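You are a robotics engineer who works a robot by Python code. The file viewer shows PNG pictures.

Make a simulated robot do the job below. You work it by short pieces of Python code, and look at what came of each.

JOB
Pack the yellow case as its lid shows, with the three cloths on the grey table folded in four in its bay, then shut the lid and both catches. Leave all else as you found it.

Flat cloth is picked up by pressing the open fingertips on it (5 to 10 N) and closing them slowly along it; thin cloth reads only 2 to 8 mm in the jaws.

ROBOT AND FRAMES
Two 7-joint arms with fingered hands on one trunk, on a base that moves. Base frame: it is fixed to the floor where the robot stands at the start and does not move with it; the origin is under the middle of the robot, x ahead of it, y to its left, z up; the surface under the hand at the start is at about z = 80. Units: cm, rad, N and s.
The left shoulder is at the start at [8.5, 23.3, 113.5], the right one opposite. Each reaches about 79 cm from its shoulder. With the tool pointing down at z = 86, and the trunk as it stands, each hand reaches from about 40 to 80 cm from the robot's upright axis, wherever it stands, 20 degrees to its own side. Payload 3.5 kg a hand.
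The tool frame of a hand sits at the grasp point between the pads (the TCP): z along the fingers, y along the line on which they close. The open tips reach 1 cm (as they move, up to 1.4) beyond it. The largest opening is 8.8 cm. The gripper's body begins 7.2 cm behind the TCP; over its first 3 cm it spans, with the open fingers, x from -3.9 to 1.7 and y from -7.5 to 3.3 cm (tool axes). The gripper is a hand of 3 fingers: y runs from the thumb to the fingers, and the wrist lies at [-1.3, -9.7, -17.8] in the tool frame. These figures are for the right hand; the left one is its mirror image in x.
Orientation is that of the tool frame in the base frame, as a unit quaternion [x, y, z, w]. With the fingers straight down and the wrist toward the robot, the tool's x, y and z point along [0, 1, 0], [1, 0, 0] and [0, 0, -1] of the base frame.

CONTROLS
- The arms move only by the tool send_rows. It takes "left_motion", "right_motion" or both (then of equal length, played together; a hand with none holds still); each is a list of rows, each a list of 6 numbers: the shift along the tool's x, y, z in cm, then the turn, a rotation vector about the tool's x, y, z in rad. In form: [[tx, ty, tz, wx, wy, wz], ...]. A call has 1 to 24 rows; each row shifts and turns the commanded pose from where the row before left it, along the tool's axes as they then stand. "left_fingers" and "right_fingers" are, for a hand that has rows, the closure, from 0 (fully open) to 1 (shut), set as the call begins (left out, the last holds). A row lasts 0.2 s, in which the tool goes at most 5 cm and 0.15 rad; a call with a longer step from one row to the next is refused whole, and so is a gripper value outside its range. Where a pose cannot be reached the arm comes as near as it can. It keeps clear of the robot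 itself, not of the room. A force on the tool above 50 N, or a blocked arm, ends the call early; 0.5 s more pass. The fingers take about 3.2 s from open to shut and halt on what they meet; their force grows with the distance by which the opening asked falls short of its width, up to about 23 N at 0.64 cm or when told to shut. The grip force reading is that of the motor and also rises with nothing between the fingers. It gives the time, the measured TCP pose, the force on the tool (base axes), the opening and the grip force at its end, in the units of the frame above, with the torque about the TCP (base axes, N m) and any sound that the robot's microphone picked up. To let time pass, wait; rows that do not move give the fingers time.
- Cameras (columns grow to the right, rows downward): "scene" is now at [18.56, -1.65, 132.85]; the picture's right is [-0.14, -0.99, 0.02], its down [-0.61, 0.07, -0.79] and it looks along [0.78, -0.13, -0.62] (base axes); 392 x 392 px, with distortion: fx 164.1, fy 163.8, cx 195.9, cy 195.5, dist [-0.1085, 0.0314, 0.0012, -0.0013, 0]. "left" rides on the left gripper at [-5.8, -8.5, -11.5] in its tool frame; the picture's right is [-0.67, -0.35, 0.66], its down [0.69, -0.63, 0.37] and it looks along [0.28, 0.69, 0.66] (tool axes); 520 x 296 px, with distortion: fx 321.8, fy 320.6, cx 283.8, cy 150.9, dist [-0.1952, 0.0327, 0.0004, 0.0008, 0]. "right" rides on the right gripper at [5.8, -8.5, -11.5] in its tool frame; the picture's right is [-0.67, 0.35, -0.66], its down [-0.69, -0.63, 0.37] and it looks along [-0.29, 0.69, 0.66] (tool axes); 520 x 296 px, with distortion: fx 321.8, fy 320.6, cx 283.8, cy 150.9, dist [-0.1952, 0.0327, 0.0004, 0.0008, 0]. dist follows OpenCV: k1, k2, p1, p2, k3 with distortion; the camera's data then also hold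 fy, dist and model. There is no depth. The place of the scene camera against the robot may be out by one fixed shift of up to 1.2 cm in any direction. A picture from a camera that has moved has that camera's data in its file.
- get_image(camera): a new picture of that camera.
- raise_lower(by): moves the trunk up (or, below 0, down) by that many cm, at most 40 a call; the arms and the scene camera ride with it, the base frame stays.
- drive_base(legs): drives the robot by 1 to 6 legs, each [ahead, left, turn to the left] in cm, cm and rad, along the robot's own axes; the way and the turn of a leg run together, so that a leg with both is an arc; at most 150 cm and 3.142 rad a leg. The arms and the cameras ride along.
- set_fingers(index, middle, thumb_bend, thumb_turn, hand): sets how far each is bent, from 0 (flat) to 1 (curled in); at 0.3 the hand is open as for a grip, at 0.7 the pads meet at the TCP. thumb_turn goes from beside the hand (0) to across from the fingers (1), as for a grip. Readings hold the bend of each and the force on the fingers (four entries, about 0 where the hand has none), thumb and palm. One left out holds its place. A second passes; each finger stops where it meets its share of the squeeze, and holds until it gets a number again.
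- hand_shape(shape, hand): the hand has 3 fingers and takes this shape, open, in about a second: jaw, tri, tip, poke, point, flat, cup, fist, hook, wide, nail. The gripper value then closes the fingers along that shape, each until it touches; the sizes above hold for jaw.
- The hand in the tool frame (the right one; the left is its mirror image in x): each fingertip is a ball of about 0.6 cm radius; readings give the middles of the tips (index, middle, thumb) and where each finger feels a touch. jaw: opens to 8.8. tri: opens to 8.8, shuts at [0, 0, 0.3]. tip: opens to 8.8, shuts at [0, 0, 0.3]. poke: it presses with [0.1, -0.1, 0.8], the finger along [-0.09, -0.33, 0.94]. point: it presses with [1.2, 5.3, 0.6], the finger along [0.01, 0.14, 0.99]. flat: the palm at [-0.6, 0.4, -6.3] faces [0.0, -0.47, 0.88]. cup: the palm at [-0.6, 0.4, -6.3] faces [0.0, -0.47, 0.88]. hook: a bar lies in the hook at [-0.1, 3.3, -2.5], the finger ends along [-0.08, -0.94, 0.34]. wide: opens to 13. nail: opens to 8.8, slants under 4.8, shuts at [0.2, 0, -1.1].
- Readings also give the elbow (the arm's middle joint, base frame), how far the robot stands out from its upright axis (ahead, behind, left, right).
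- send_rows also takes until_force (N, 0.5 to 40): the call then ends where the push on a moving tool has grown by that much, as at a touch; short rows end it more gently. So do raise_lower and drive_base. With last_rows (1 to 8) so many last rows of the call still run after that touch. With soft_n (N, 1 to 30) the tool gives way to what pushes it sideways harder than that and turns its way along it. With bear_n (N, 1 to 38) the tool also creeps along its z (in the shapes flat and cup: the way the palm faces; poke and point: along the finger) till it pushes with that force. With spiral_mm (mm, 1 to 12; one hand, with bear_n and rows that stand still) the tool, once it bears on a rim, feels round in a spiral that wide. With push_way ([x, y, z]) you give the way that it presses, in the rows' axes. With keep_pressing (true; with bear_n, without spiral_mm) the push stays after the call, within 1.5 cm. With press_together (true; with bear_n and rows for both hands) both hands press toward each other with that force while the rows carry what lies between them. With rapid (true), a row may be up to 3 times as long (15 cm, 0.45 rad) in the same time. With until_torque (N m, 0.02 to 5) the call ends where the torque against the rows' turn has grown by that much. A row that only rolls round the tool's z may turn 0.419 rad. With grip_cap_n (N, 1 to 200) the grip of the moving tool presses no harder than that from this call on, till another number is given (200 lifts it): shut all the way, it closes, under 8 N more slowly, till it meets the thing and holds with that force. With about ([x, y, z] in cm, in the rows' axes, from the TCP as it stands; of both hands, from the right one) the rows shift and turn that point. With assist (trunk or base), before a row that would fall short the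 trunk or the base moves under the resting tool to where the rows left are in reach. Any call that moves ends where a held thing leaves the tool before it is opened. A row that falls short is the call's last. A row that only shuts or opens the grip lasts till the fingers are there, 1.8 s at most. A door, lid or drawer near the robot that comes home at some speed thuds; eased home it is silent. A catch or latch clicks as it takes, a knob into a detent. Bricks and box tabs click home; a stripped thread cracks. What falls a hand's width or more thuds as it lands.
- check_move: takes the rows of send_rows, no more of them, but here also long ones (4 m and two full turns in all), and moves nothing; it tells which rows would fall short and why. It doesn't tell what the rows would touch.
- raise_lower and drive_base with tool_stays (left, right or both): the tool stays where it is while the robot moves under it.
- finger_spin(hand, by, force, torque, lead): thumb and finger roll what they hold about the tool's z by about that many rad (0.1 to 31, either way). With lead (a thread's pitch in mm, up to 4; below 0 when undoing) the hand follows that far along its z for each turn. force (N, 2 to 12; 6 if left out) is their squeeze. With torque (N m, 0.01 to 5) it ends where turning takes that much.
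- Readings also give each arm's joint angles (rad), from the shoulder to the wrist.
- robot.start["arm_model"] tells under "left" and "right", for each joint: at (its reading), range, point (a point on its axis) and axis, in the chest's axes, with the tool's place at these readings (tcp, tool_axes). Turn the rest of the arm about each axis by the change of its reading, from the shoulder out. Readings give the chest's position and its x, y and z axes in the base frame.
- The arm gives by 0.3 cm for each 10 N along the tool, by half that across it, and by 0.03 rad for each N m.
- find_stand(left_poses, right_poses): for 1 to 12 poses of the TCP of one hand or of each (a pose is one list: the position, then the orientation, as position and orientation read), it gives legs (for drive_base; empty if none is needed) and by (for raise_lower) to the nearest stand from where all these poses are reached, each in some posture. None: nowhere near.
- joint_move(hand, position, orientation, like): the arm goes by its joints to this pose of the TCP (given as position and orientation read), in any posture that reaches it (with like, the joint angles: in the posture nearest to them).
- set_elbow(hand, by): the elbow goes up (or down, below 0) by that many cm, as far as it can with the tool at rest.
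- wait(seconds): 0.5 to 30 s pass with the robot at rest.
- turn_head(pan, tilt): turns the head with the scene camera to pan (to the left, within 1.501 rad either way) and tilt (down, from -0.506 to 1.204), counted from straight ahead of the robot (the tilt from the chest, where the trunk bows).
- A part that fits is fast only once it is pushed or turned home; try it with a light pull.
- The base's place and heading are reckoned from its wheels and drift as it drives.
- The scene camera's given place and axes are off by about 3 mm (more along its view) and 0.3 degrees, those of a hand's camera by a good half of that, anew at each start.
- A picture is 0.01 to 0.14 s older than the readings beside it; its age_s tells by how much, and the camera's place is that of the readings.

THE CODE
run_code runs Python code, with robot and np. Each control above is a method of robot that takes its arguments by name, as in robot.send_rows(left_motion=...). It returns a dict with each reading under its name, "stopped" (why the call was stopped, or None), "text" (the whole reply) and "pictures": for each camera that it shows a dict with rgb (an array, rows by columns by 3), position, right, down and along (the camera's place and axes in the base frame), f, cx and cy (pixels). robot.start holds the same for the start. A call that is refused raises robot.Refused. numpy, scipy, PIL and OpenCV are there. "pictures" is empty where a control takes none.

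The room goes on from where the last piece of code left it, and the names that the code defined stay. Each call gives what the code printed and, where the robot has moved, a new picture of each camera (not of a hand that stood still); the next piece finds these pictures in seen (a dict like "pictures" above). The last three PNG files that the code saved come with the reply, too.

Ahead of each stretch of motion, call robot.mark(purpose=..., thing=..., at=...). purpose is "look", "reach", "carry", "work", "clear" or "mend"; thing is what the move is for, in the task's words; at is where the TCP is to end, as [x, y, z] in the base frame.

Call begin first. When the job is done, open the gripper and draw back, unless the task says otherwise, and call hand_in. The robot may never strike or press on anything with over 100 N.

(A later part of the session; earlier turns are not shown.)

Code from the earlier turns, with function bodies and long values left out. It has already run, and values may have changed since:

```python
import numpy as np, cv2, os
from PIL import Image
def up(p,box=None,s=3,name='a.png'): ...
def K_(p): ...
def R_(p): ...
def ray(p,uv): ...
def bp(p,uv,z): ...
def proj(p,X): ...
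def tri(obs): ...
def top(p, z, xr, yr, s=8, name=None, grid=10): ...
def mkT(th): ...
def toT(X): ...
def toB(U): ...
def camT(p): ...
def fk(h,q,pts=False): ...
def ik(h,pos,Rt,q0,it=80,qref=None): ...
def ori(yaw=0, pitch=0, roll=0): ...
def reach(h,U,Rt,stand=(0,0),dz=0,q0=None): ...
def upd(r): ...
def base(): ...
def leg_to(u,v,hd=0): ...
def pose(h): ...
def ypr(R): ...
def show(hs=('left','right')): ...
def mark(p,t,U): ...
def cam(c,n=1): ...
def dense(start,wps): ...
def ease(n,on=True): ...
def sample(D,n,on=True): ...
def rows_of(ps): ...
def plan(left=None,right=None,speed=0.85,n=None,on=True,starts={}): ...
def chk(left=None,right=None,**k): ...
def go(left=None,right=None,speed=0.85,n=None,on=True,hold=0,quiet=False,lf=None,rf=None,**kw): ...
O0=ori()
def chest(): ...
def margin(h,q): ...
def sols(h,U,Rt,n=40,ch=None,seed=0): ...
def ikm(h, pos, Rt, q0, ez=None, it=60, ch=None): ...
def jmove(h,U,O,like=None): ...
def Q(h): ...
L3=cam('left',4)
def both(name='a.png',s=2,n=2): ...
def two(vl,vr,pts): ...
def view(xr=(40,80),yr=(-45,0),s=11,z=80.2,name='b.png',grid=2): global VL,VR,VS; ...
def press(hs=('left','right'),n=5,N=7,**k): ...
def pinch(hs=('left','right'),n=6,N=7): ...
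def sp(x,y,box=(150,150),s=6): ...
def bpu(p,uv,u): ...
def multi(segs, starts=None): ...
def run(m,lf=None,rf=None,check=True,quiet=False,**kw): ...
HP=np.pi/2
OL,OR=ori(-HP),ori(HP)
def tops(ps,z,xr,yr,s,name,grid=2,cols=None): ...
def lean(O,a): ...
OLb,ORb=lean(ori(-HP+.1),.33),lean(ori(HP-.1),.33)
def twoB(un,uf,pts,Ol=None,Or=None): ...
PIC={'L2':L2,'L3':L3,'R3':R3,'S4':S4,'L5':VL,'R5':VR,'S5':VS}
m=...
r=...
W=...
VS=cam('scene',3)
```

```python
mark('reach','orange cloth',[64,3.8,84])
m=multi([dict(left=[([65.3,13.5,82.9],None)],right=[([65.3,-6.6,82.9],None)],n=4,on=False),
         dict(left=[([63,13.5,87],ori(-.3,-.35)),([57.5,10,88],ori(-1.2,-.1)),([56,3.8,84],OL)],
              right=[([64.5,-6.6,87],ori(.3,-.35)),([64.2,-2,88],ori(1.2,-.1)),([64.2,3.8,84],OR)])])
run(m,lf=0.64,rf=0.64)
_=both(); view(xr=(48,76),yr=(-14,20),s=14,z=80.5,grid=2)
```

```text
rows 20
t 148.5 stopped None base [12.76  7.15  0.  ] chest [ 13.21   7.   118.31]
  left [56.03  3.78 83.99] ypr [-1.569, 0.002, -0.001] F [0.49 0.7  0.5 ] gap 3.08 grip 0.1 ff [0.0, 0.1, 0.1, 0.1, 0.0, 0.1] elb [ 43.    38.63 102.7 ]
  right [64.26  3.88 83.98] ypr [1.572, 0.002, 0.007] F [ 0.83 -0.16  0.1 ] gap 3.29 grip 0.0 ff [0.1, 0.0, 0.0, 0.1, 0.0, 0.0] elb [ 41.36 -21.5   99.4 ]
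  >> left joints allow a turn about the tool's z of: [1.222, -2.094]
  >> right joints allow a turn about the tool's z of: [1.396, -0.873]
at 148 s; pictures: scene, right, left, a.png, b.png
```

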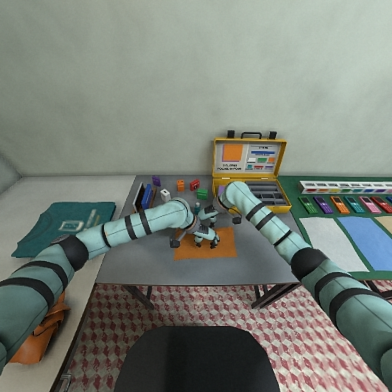

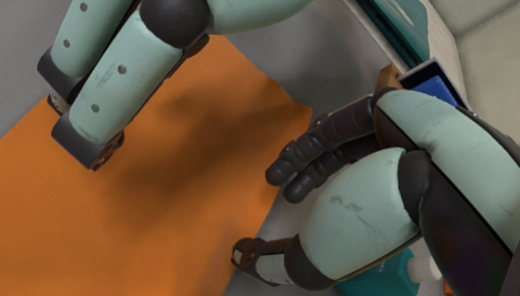

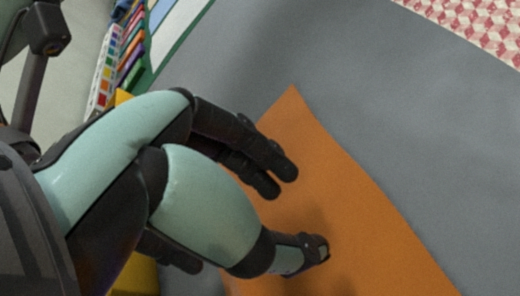

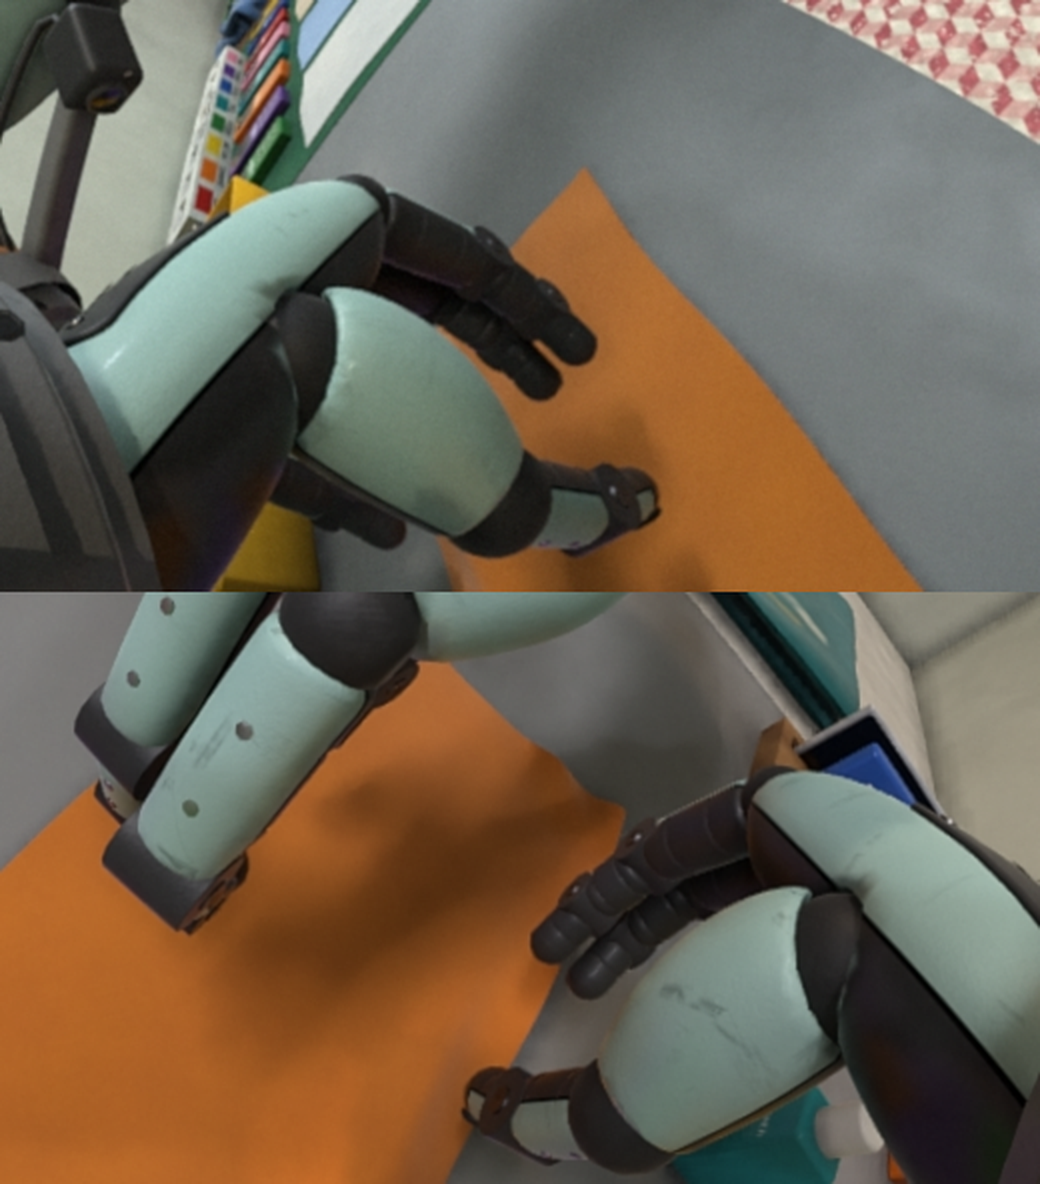

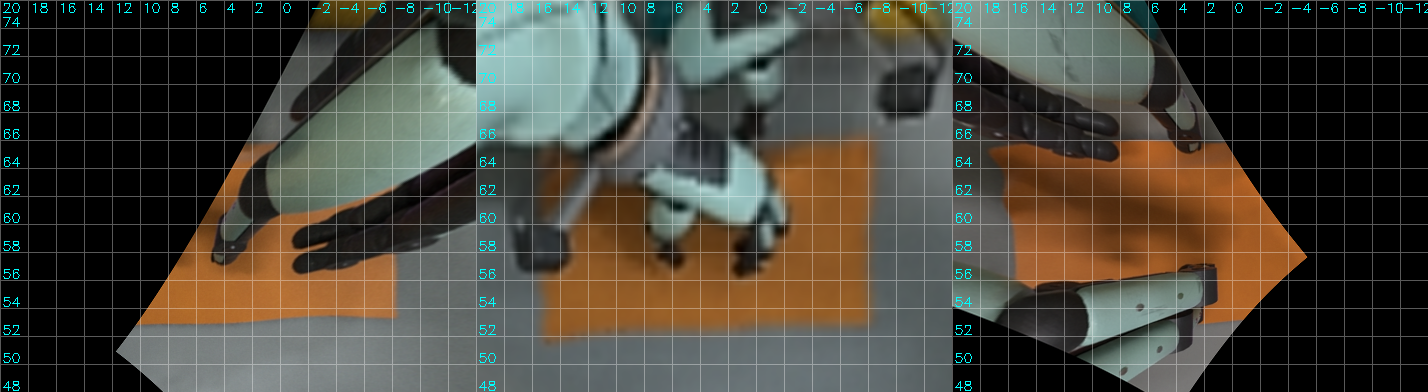

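```python
go(left=[([56.8,3.7,81.7],OL)],right=[([64.2,3.7,81.7],OR)],n=3,quiet=True)
press(n=5,N=7)
r=press(n=6,N=7,left_fingers=1,right_fingers=1,grip_cap_n=14); print(r['left_fingertips'],r['right_fingertips'])
mark('work','orange cloth',[64,3.7,87])
go(left=[([56.8,3.7,87],OL)],right=[([64.15,3.7,87],OR)],n=5)
_=both(); VS=cam('scene',3); up(VS,(130,150,290,290),6,'b.png')
```

```text
t 151.0 stopped None base [12.76  7.15  0.  ] chest [ 13.01   7.01 118.32]
  left [56.76  3.69 81.12] ypr [-1.568, 0.002, 0.001] F [1.01 1.18 7.9 ] gap 3.1 grip 0.0 ff [0.0, 0.0, 0.0, 0.0, 0.0, 0.0] elb [ 42.43  37.51 101.4 ]
  right [64.14  3.72 81.09] ypr [1.57, -0.003, -0.003] F [ 1.33 -0.18 10.8 ] gap 2.89 grip 0.0 ff [0.1, 0.0, 0.0, 0.0, 0.1, 0.1] elb [ 40.66 -21.01  98.5 ]
  >> left joints allow a turn about the tool's z of: [1.222, -2.094]
  >> right joints allow a turn about the tool's z of: [1.571, -0.873]
t 154.2 stopped None base [12.76  7.15  0.  ] chest [ 13.03   7.04 118.31]
  left [56.81  3.72 81.19] ypr [-1.568, -0.0, 0.0] F [-0.08  1.89  8.4 ] gap 0.0 grip 14.1 ff [0.0, 0.0, 0.1, 0.0, 0.0, 0.0] elb [ 42.43  37.51 101.5 ]
  right [64.17  3.68 81.19] ypr [1.57, -0.005, -0.004] F [0.9  0.98 5.6 ] gap 0.0 grip 14.1 ff [0.1, 0.0, 0.0, 0.0, 0.0, 0.1] elb [ 40.66 -21.01  98.6 ]
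  >> left joints allow a turn about the tool's z of: [1.222, -2.094]
  >> right joints allow a turn about the tool's z of: [1.571, -0.873]
[[-0.35, 0.31, 0.38], [0.81, 0.3, 0.43], [0.03, -1.04, 0.44]] [[0.59, 0.37, 0.49], [-0.93, 0.37, 0.4], [0.0, -0.91, 0.36]]
rows 5
t 155.5 stopped None base [12.76  7.15  0.  ] chest [ 13.2    7.   118.31]
  left [56.81  3.68 86.73] ypr [-1.578, -0.0, 0.0] F [1.22 0.35 0.4 ] gap 0.0 grip 14.4 ff [0.0, 0.0, 0.0, 0.0, 0.1, 0.1] elb [ 44.    38.58 104.3 ]
  right [64.15  3.62 86.74] ypr [1.568, 0.003, -0.001] F [-0.56  0.46 -1.  ] gap 0.0 grip 14.3 ff [0.0, 0.0, 0.0, 0.0, 0.1, 0.1] elb [ 41.82 -22.52 100.3 ]
  >> left joints allow a turn about the tool's z of: [1.222, -2.269]
  >> right joints allow a turn about the tool's z of: [1.571, -1.047]
at 157 s; pictures: scene, right, left, a.png, b.png
```

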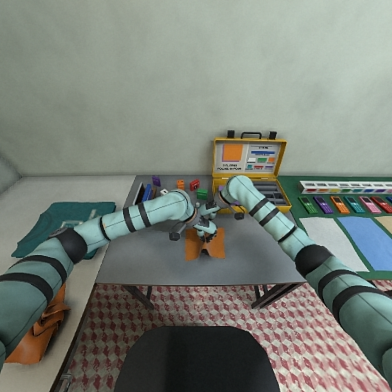

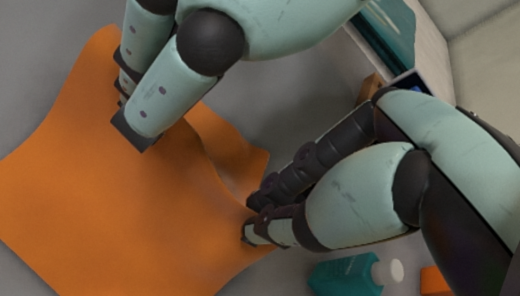

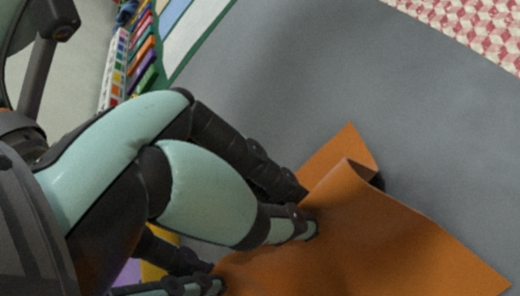

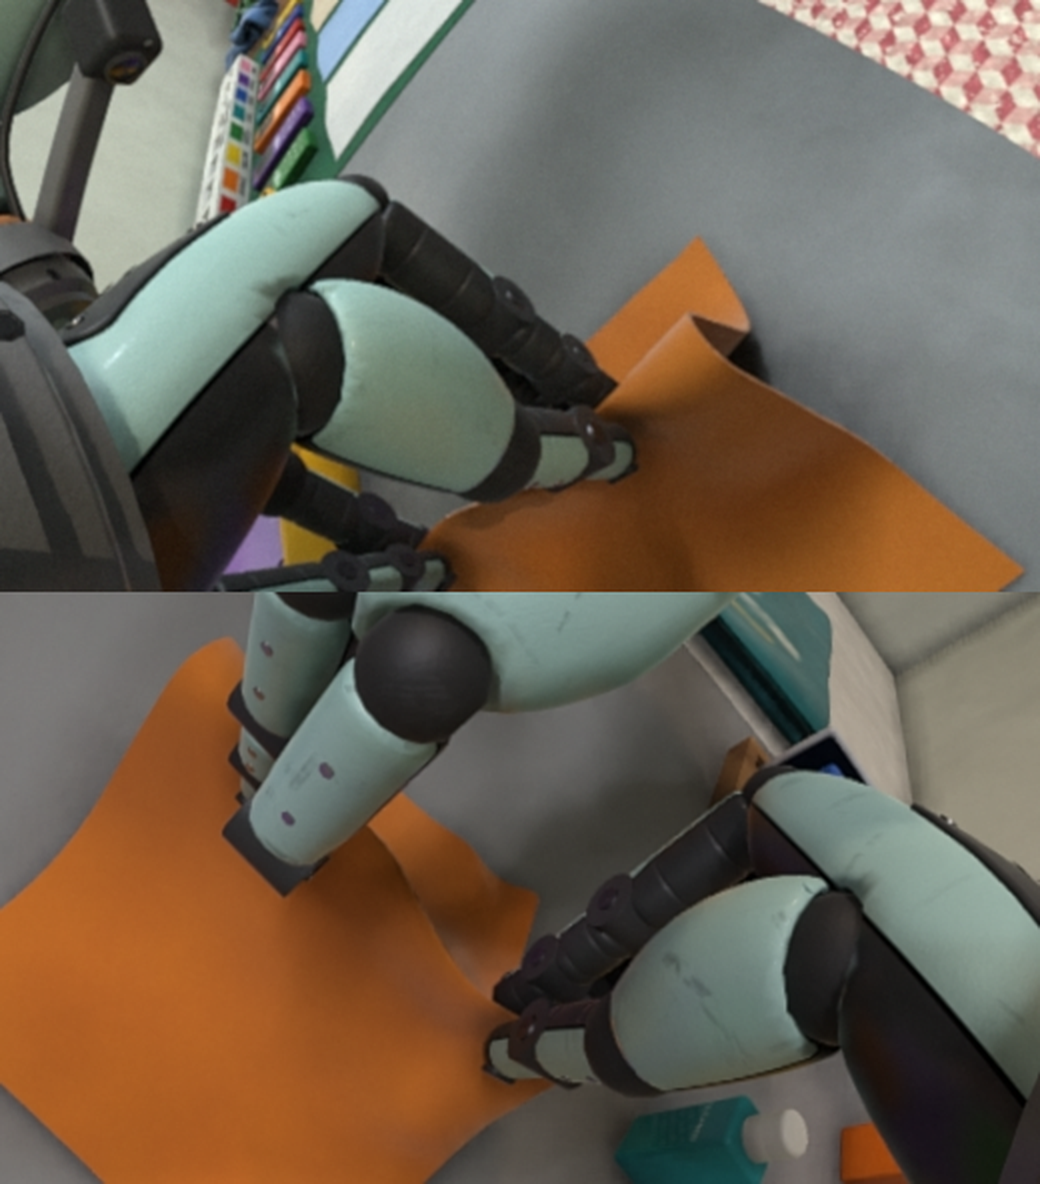

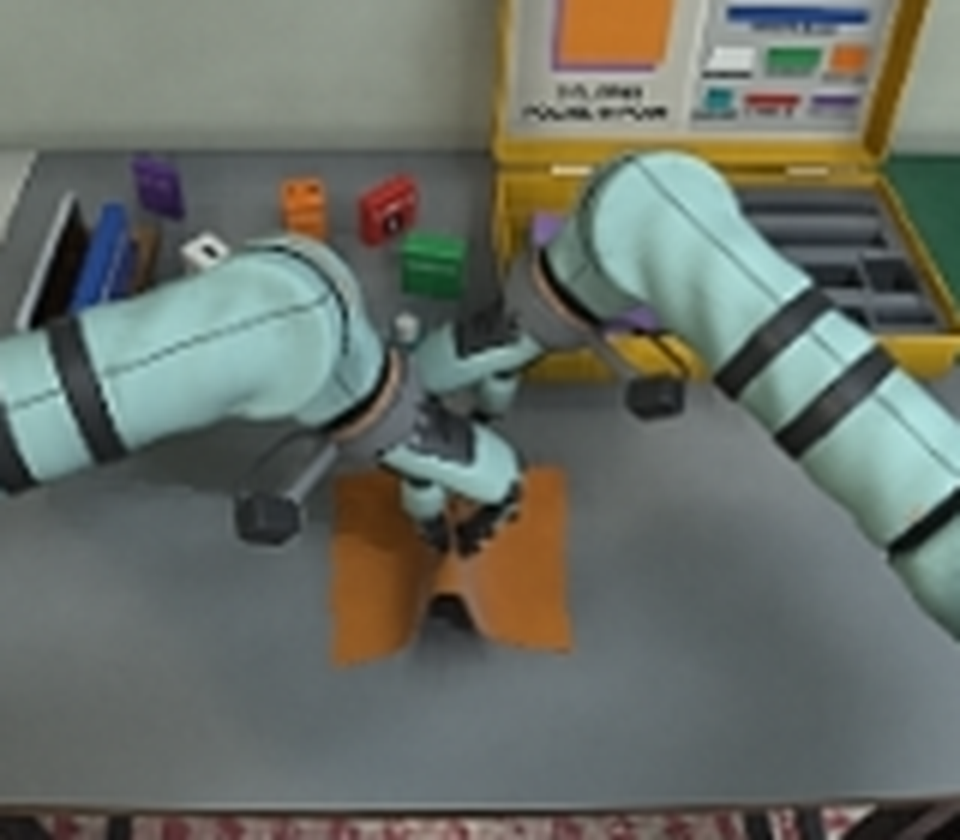

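```python
mark('carry','orange cloth',[71.3,-10,100])
m=plan(left=[([57,3.4,93],lean(OL,.1)),([59.5,-2,99.5],lean(ori(-HP+.05),.25)),([64,-10,100],OLb)],right=[([64.25,3.4,93],lean(OR,.1)),([66.7,-2,99.5],lean(ori(HP-.05),.25)),([71.15,-10,100],ORb)],n=10)
r=run(m)
_=both(); VS=cam('scene',3); up(VS,(170,130,330,270),6,'b.png')
```

```text
rows 10
t 159.5 stopped None base [12.76  7.15  0.  ] chest [ 13.26   6.84 118.27]
  left [ 63.98 -10.1   99.87] ypr [-1.475, 0.028, 0.329] F [ 1.89 -0.28 -0.1 ] gap 0.0 grip 14.1 ff [0.1, 0.0, 0.0, 0.0, 0.0, 0.1] elb [ 48.11  26.37 112.7 ]
  right [ 71.23 -10.12  99.89] ypr [1.484, 0.035, -0.325] F [-0.21  1.55 -0.8 ] gap 0.0 grip 14.1 ff [0.0, 0.1, 0.0, 0.1, 0.0, 0.0] elb [ 41.72 -30.7  105.1 ]
  >> left joints allow a turn about the tool's z of: [0.873, -1.745]
  >> right joints allow a turn about the tool's z of: [1.396, -2.618]
at 161 s; pictures: scene, right, left, a.png, b.png
```

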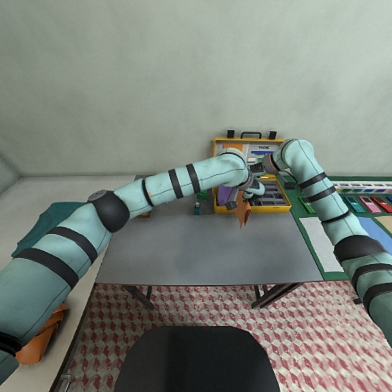

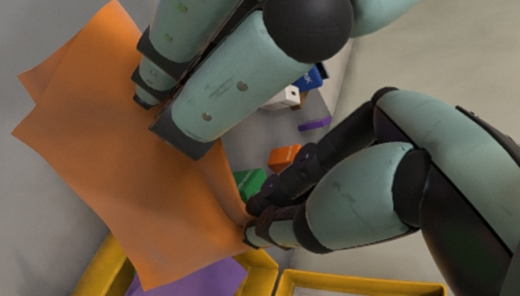

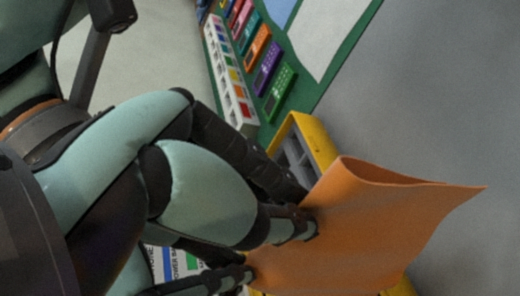

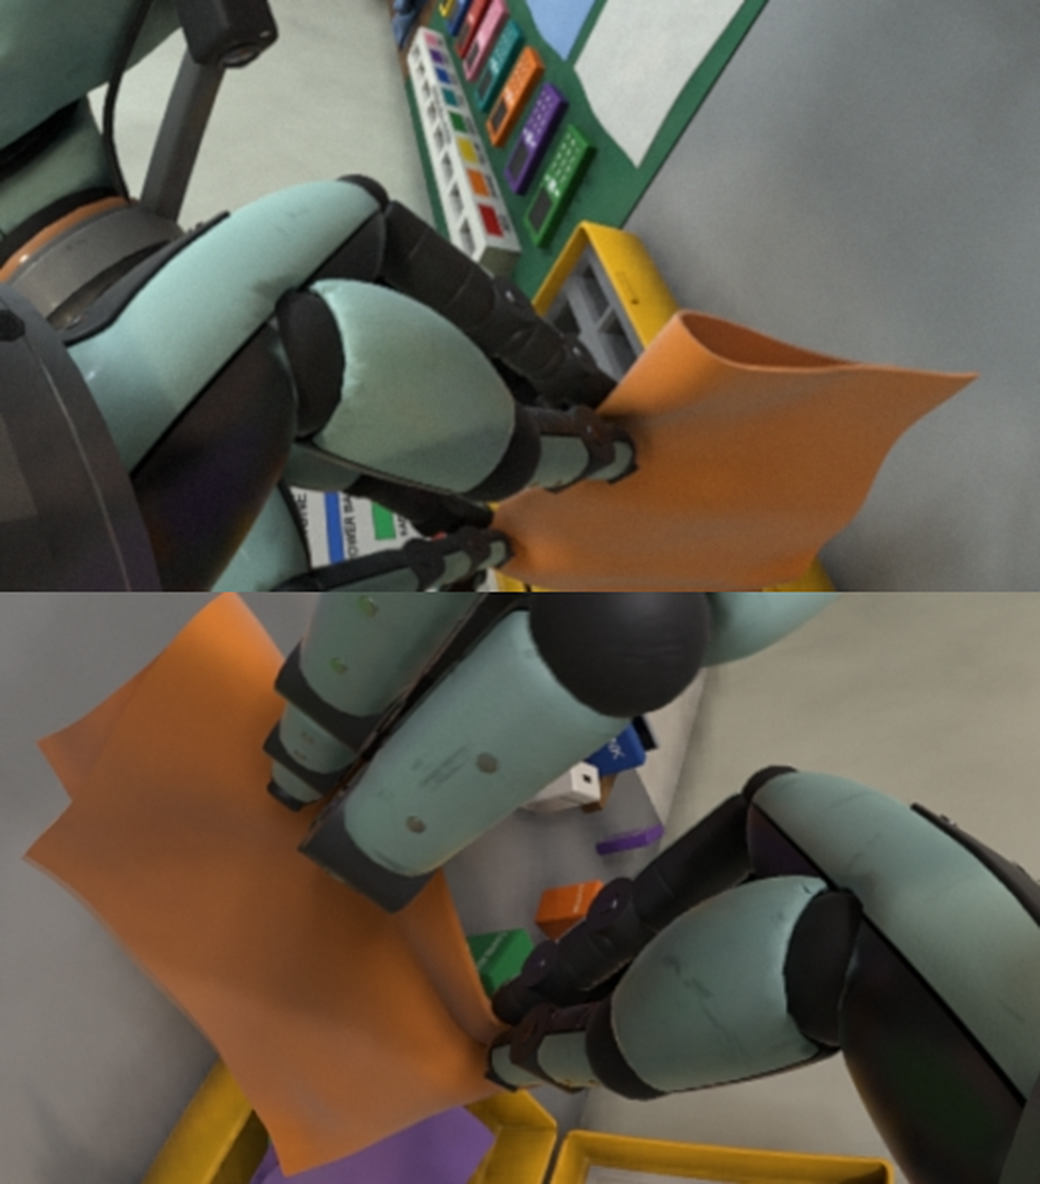

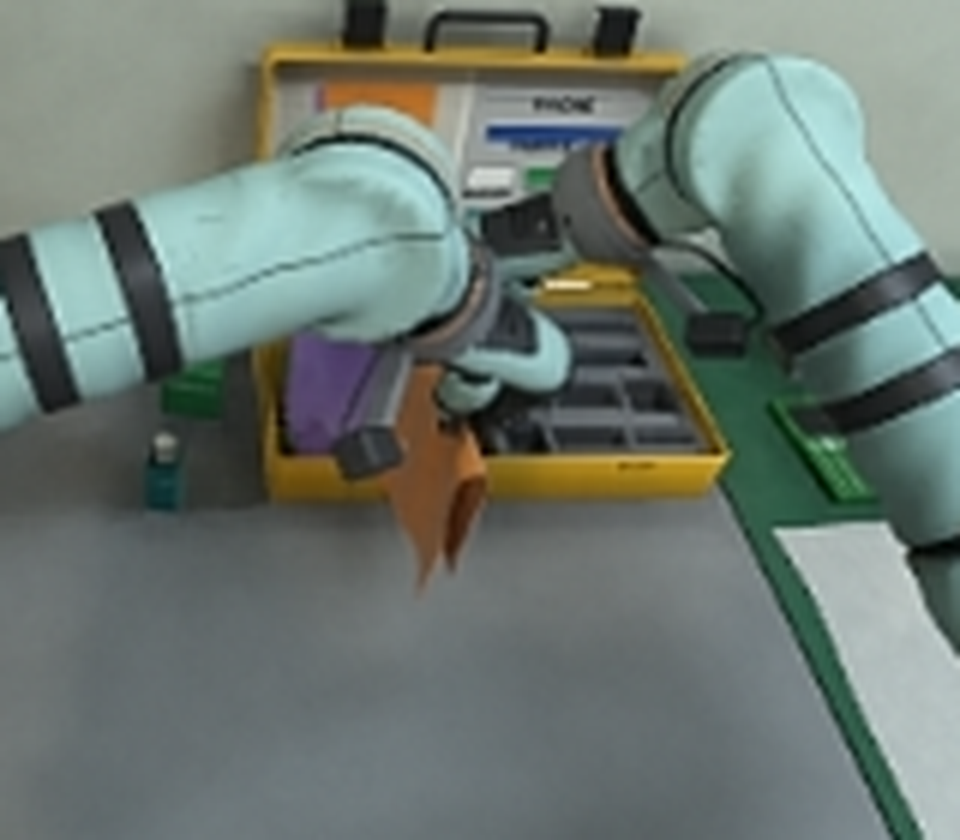

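```python
mark('carry','orange cloth',[81,-22.5,100])
upd(robot.drive_base(legs=[[9.5,-12.5,0]])); show()
a,b=_=both(); VS=cam('scene',3)
tops([a,b,VS,L3],85.3,(68,98),(-40,2),17,'b.png',cols=2)
```

```text
t 162.9 stopped None base [22.28 -5.66 -0.  ] chest [ 22.88  -5.9  118.27]
  left [ 73.6  -22.83  99.86] ypr [-1.476, 0.03, 0.327] F [ 2.17 -0.33  0.8 ] gap 0.0 grip 14.3 ff [0.0, 0.0, 0.0, 0.0, 0.1, 0.0] elb [ 57.67  13.65 112.7 ]
  right [ 80.84 -22.75  99.92] ypr [1.484, 0.035, -0.325] F [-0.55 -0.62 -1.1 ] gap 0.0 grip 13.4 ff [0.0, 0.1, 0.0, 0.0, 0.0, 0.0] elb [ 51.31 -43.29 105.1 ]
at 164 s; pictures: scene, right, left, a.png, b.png
```

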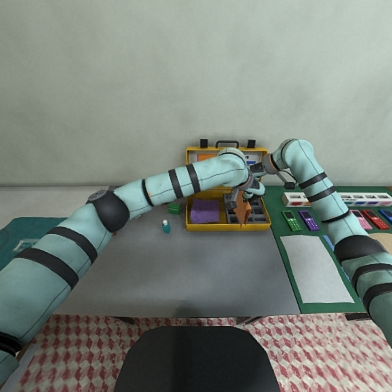

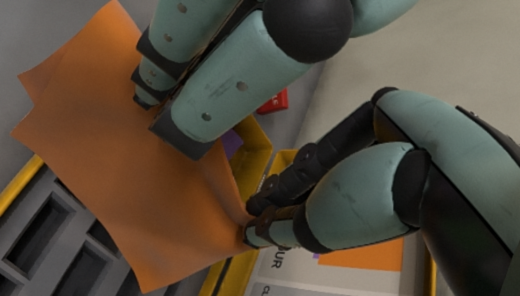

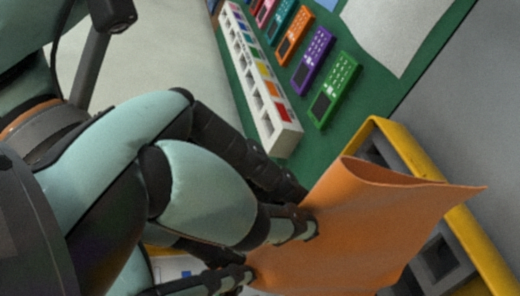

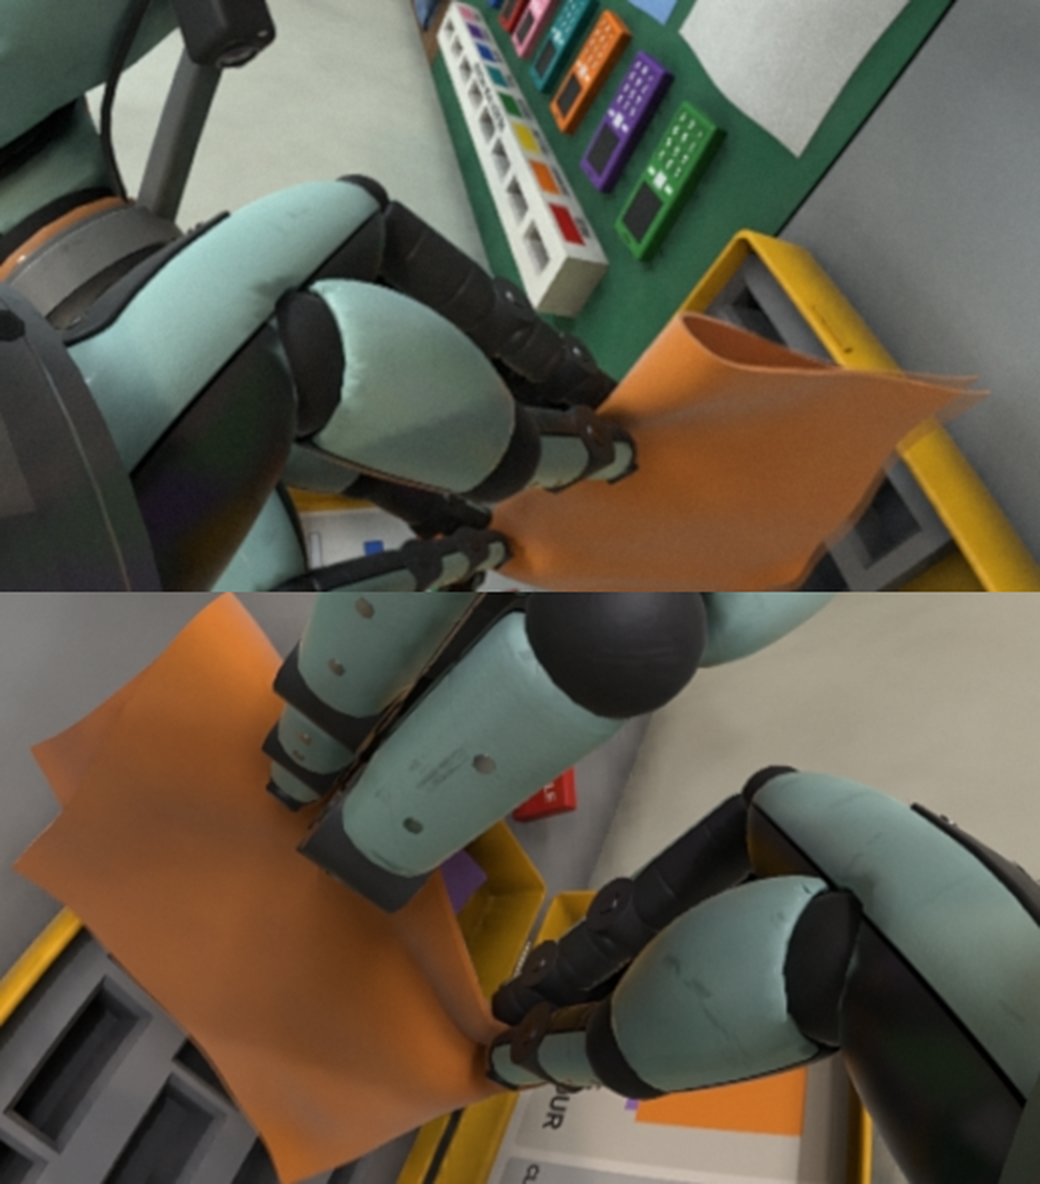

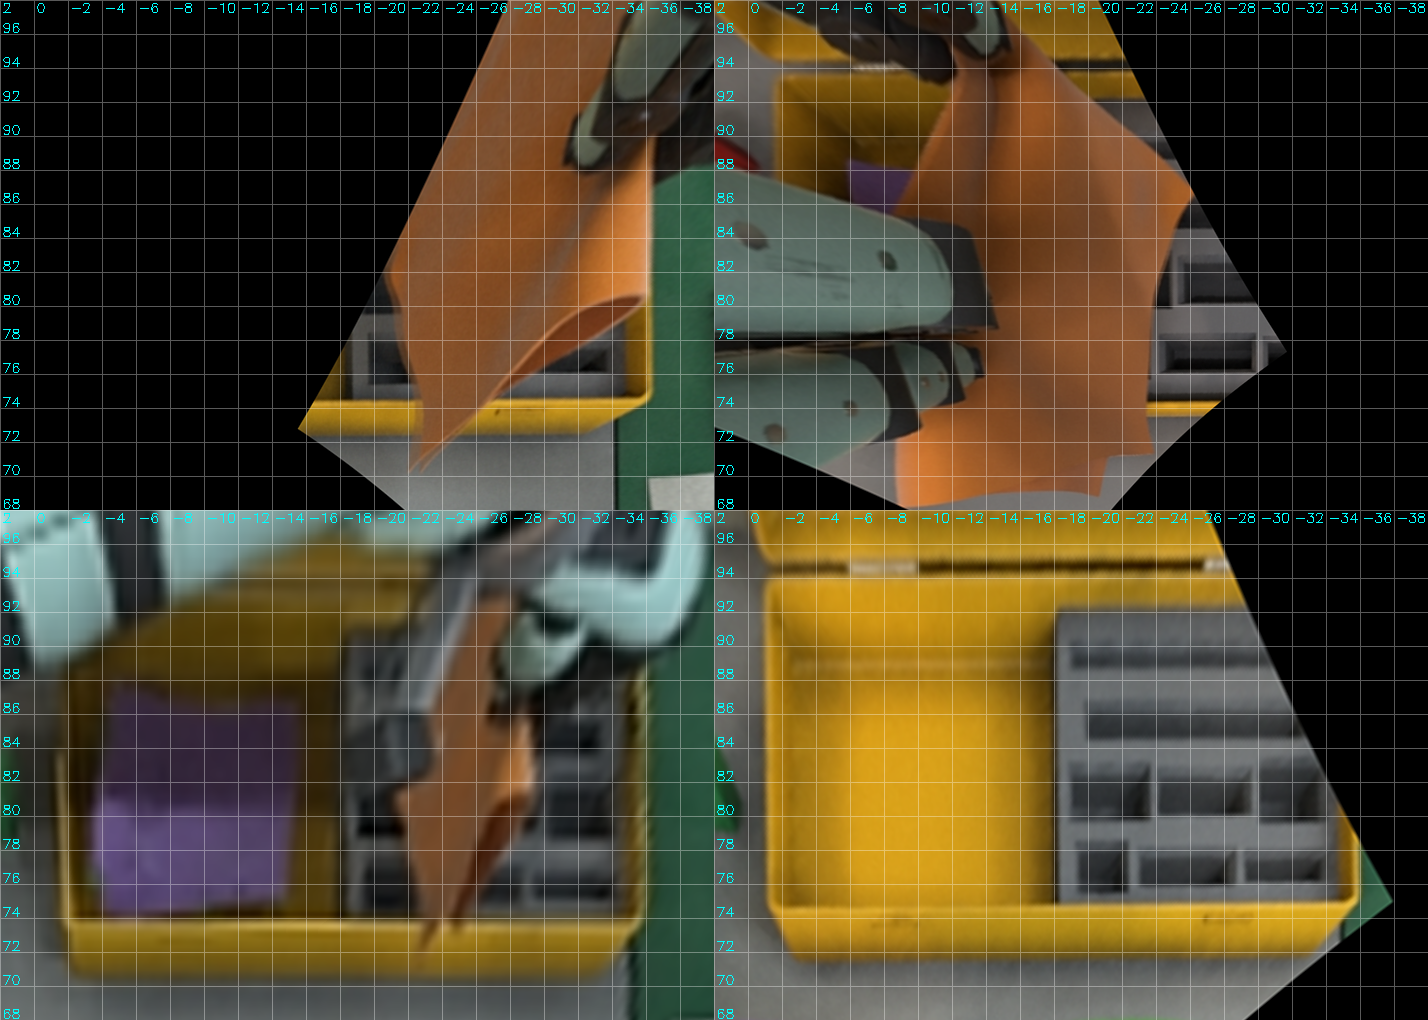

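```python
mark('carry','orange cloth',[88.5,-6,84.7])
m=multi([dict(**twoB(81.25,88.5,[(-26,98,0)]),n=5),dict(**twoB(81.25,88.5,[(-21,93.5,0),(-16,90.3,0),(-11,87.2,0),(-8,85.5,0),(-5.9,84.6,0)]),n=14)])
run(m)
_=both(); VS=cam('scene',3); up(VS,(150,130,290,250),7,'b.png')
```

```text
rows 19
t 168.6 stopped None base [22.27 -5.65 -0.  ] chest [ 22.84  -5.6  118.24]
  left [81.27 -5.65 84.68] ypr [-1.476, 0.031, 0.33] F [ 4.27  0.13 -0.1 ] gap 0.0 grip 13.9 ff [0.1, 0.0, 0.0, 0.0, 0.1, 0.0] elb [ 54.91  23.87 106.  ]
  right [88.64 -5.6  84.56] ypr [1.476, 0.027, -0.328] F [-2.58  0.41  0.4 ] gap 0.0 grip 13.5 ff [0.0, 0.0, 0.0, 0.0, 0.1, 0.1] elb [ 56.04 -23.82 108.  ]
  >> left joints allow a turn about the tool's z of: [0.873, -2.094]
  >> right joints allow a turn about the tool's z of: [1.396, 0.0]
at 170 s; pictures: scene, right, left, a.png, b.png
```

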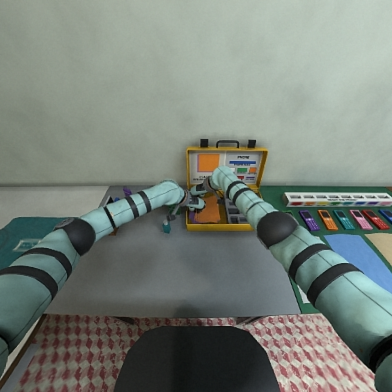

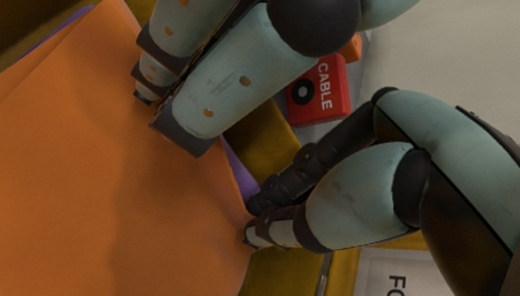

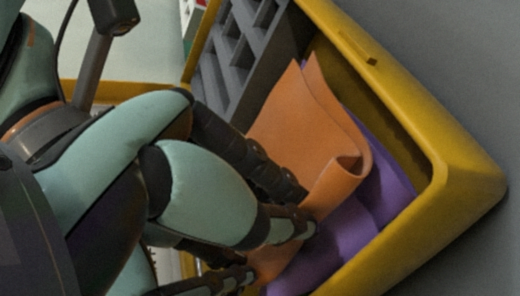

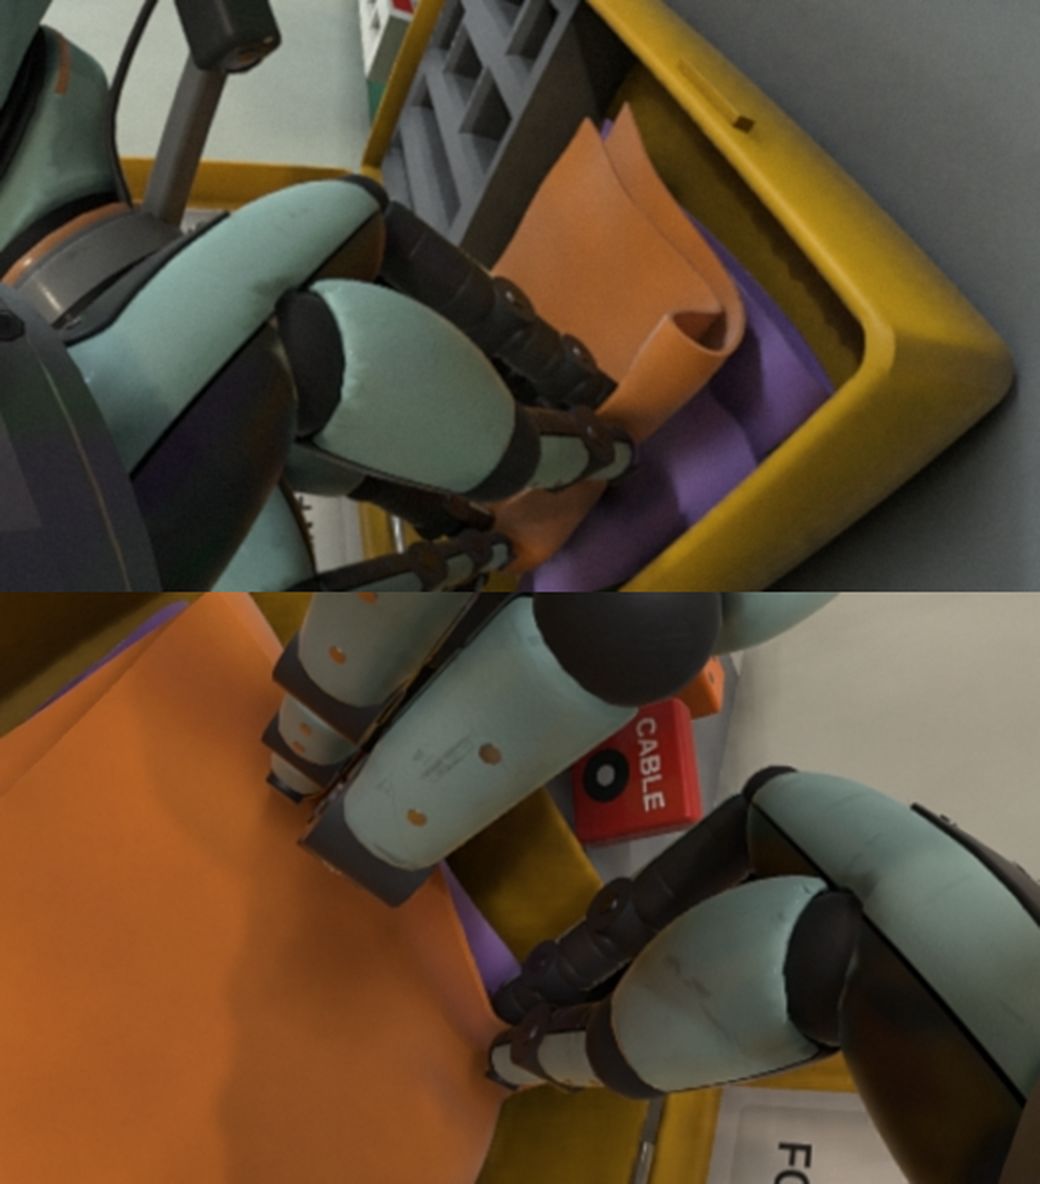

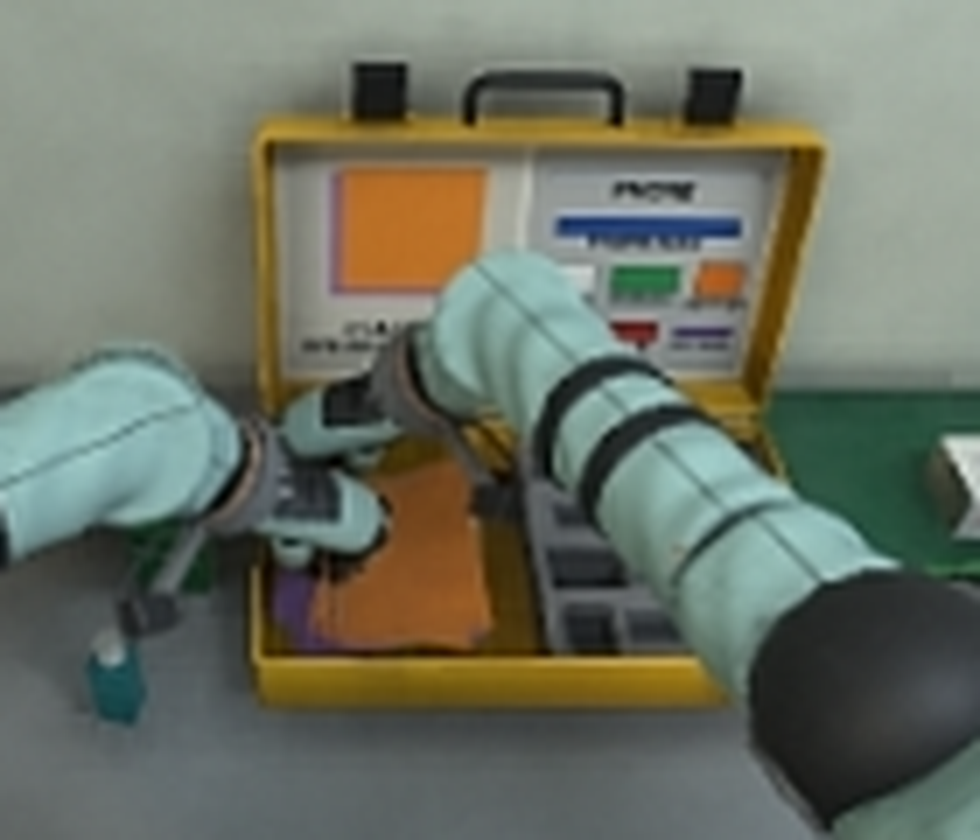

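```python
mark('clear','orange cloth',[73,-33,98])
m=multi([dict(left=[([81.3,-5.9,85.0],None)],right=[([88.4,-5.9,85.0],None)],n=5,on=False),
         dict(left=[([80.5,-5,91.5],OLb),([74,10,98],ori(-1.0,0)),([66,26,99],ori(-.5))],right=[([87.5,-7,91.5],ORb),([80,-20,97],ori(1.0,0)),([73,-34,98],ori(.45))])])
run(m,lf=0.7,rf=0.6)
_=both(n=4); view(xr=(70,98),yr=(-24,4),s=17,z=82,grid=2)
PIC.update(L9=_[0],R9=_[1],S9=VS)
```

```text
rows 19
t 174.6 stopped None base [22.27 -5.65 -0.  ] chest [ 22.64  -5.66 118.27]
  left [65.89 25.91 99.  ] ypr [-0.503, -0.0, -0.002] F [-0.64  0.05  0.  ] gap 2.7 grip 0.1 ff [0.0, 0.0, 0.0, 0.0, 0.1, 0.0] elb [ 34.52  47.12 123.8 ]
  right [ 72.78 -34.3   97.89] ypr [0.45, 0.003, 0.003] F [ 1.04  0.96 -0.1 ] gap 3.59 grip 0.1 ff [0.1, 0.0, 0.1, 0.0, 0.1, 0.0] elb [ 41.46 -52.45 104.1 ]
  >> left joints allow a turn about the tool's z of: [1.745, -1.571]
  >> right joints allow a turn about the tool's z of: [1.396, -1.745]
at 175 s; pictures: scene, right, left, a.png, b.png
```

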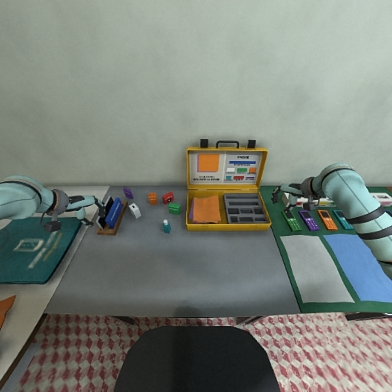

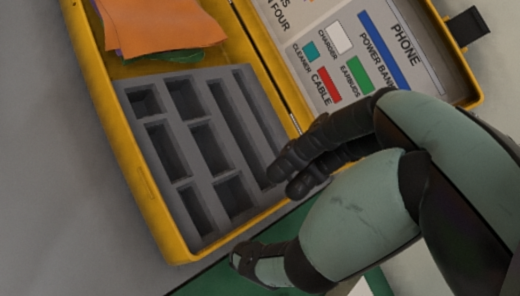

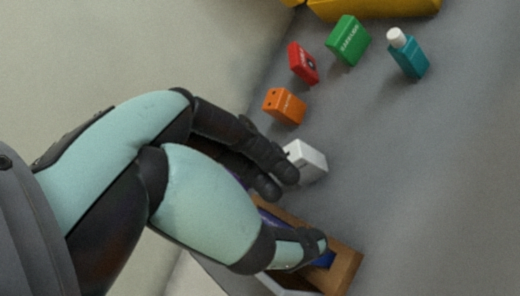

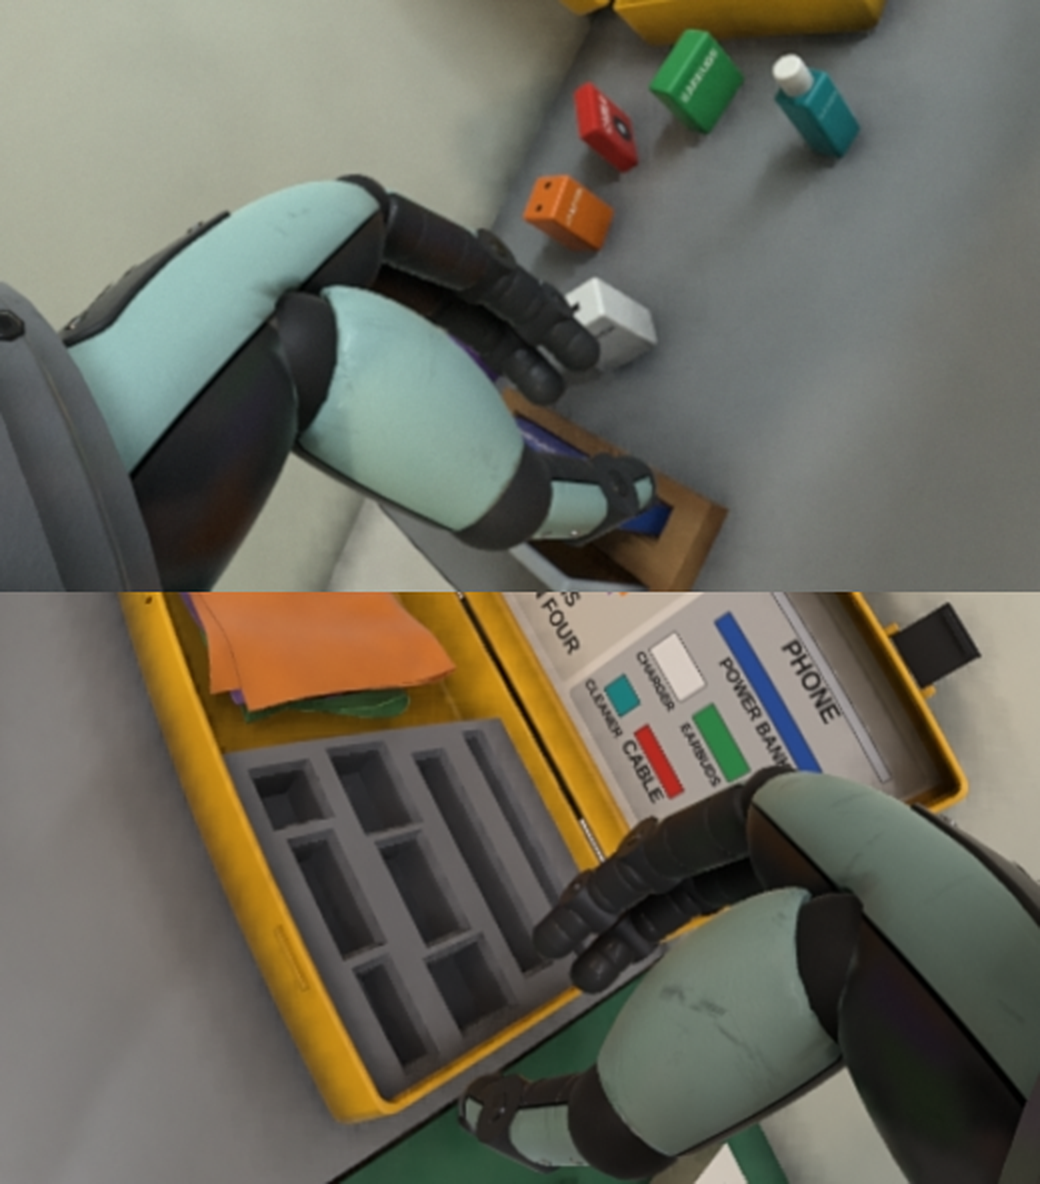

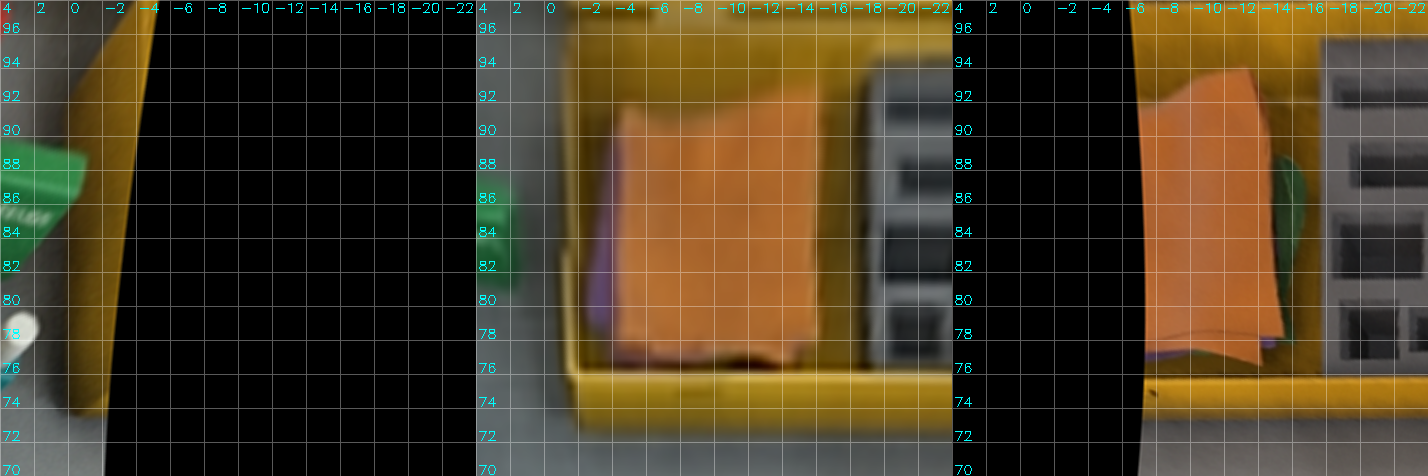

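```python
R9=cam('right',10); PIC['R9']=R9
def upg(p,box,s,name,g=0.7):
    im=(255*(p['rgb']/255.)**g).astype(np.uint8)
    Image.fromarray(im).crop(box).resize((int((box[2]-box[0])*s),int((box[3]-box[1])*s)),Image.BICUBIC).save(name)
upg(R9,(80,0,250,90),8,'a.png')
upg(R9,(100,50,310,270),5,'b.png',0.6)
print(tri([(R9,[455/2,(668-592)/2]),(PIC['S9'],proj(PIC['S9'],[93,-15.6,82])[0])]))
```

```text
(array([ 90.98, -15.24,  84.34]), [0.24, 0.24])
at 175 s; pictures: a.png, b.png
```

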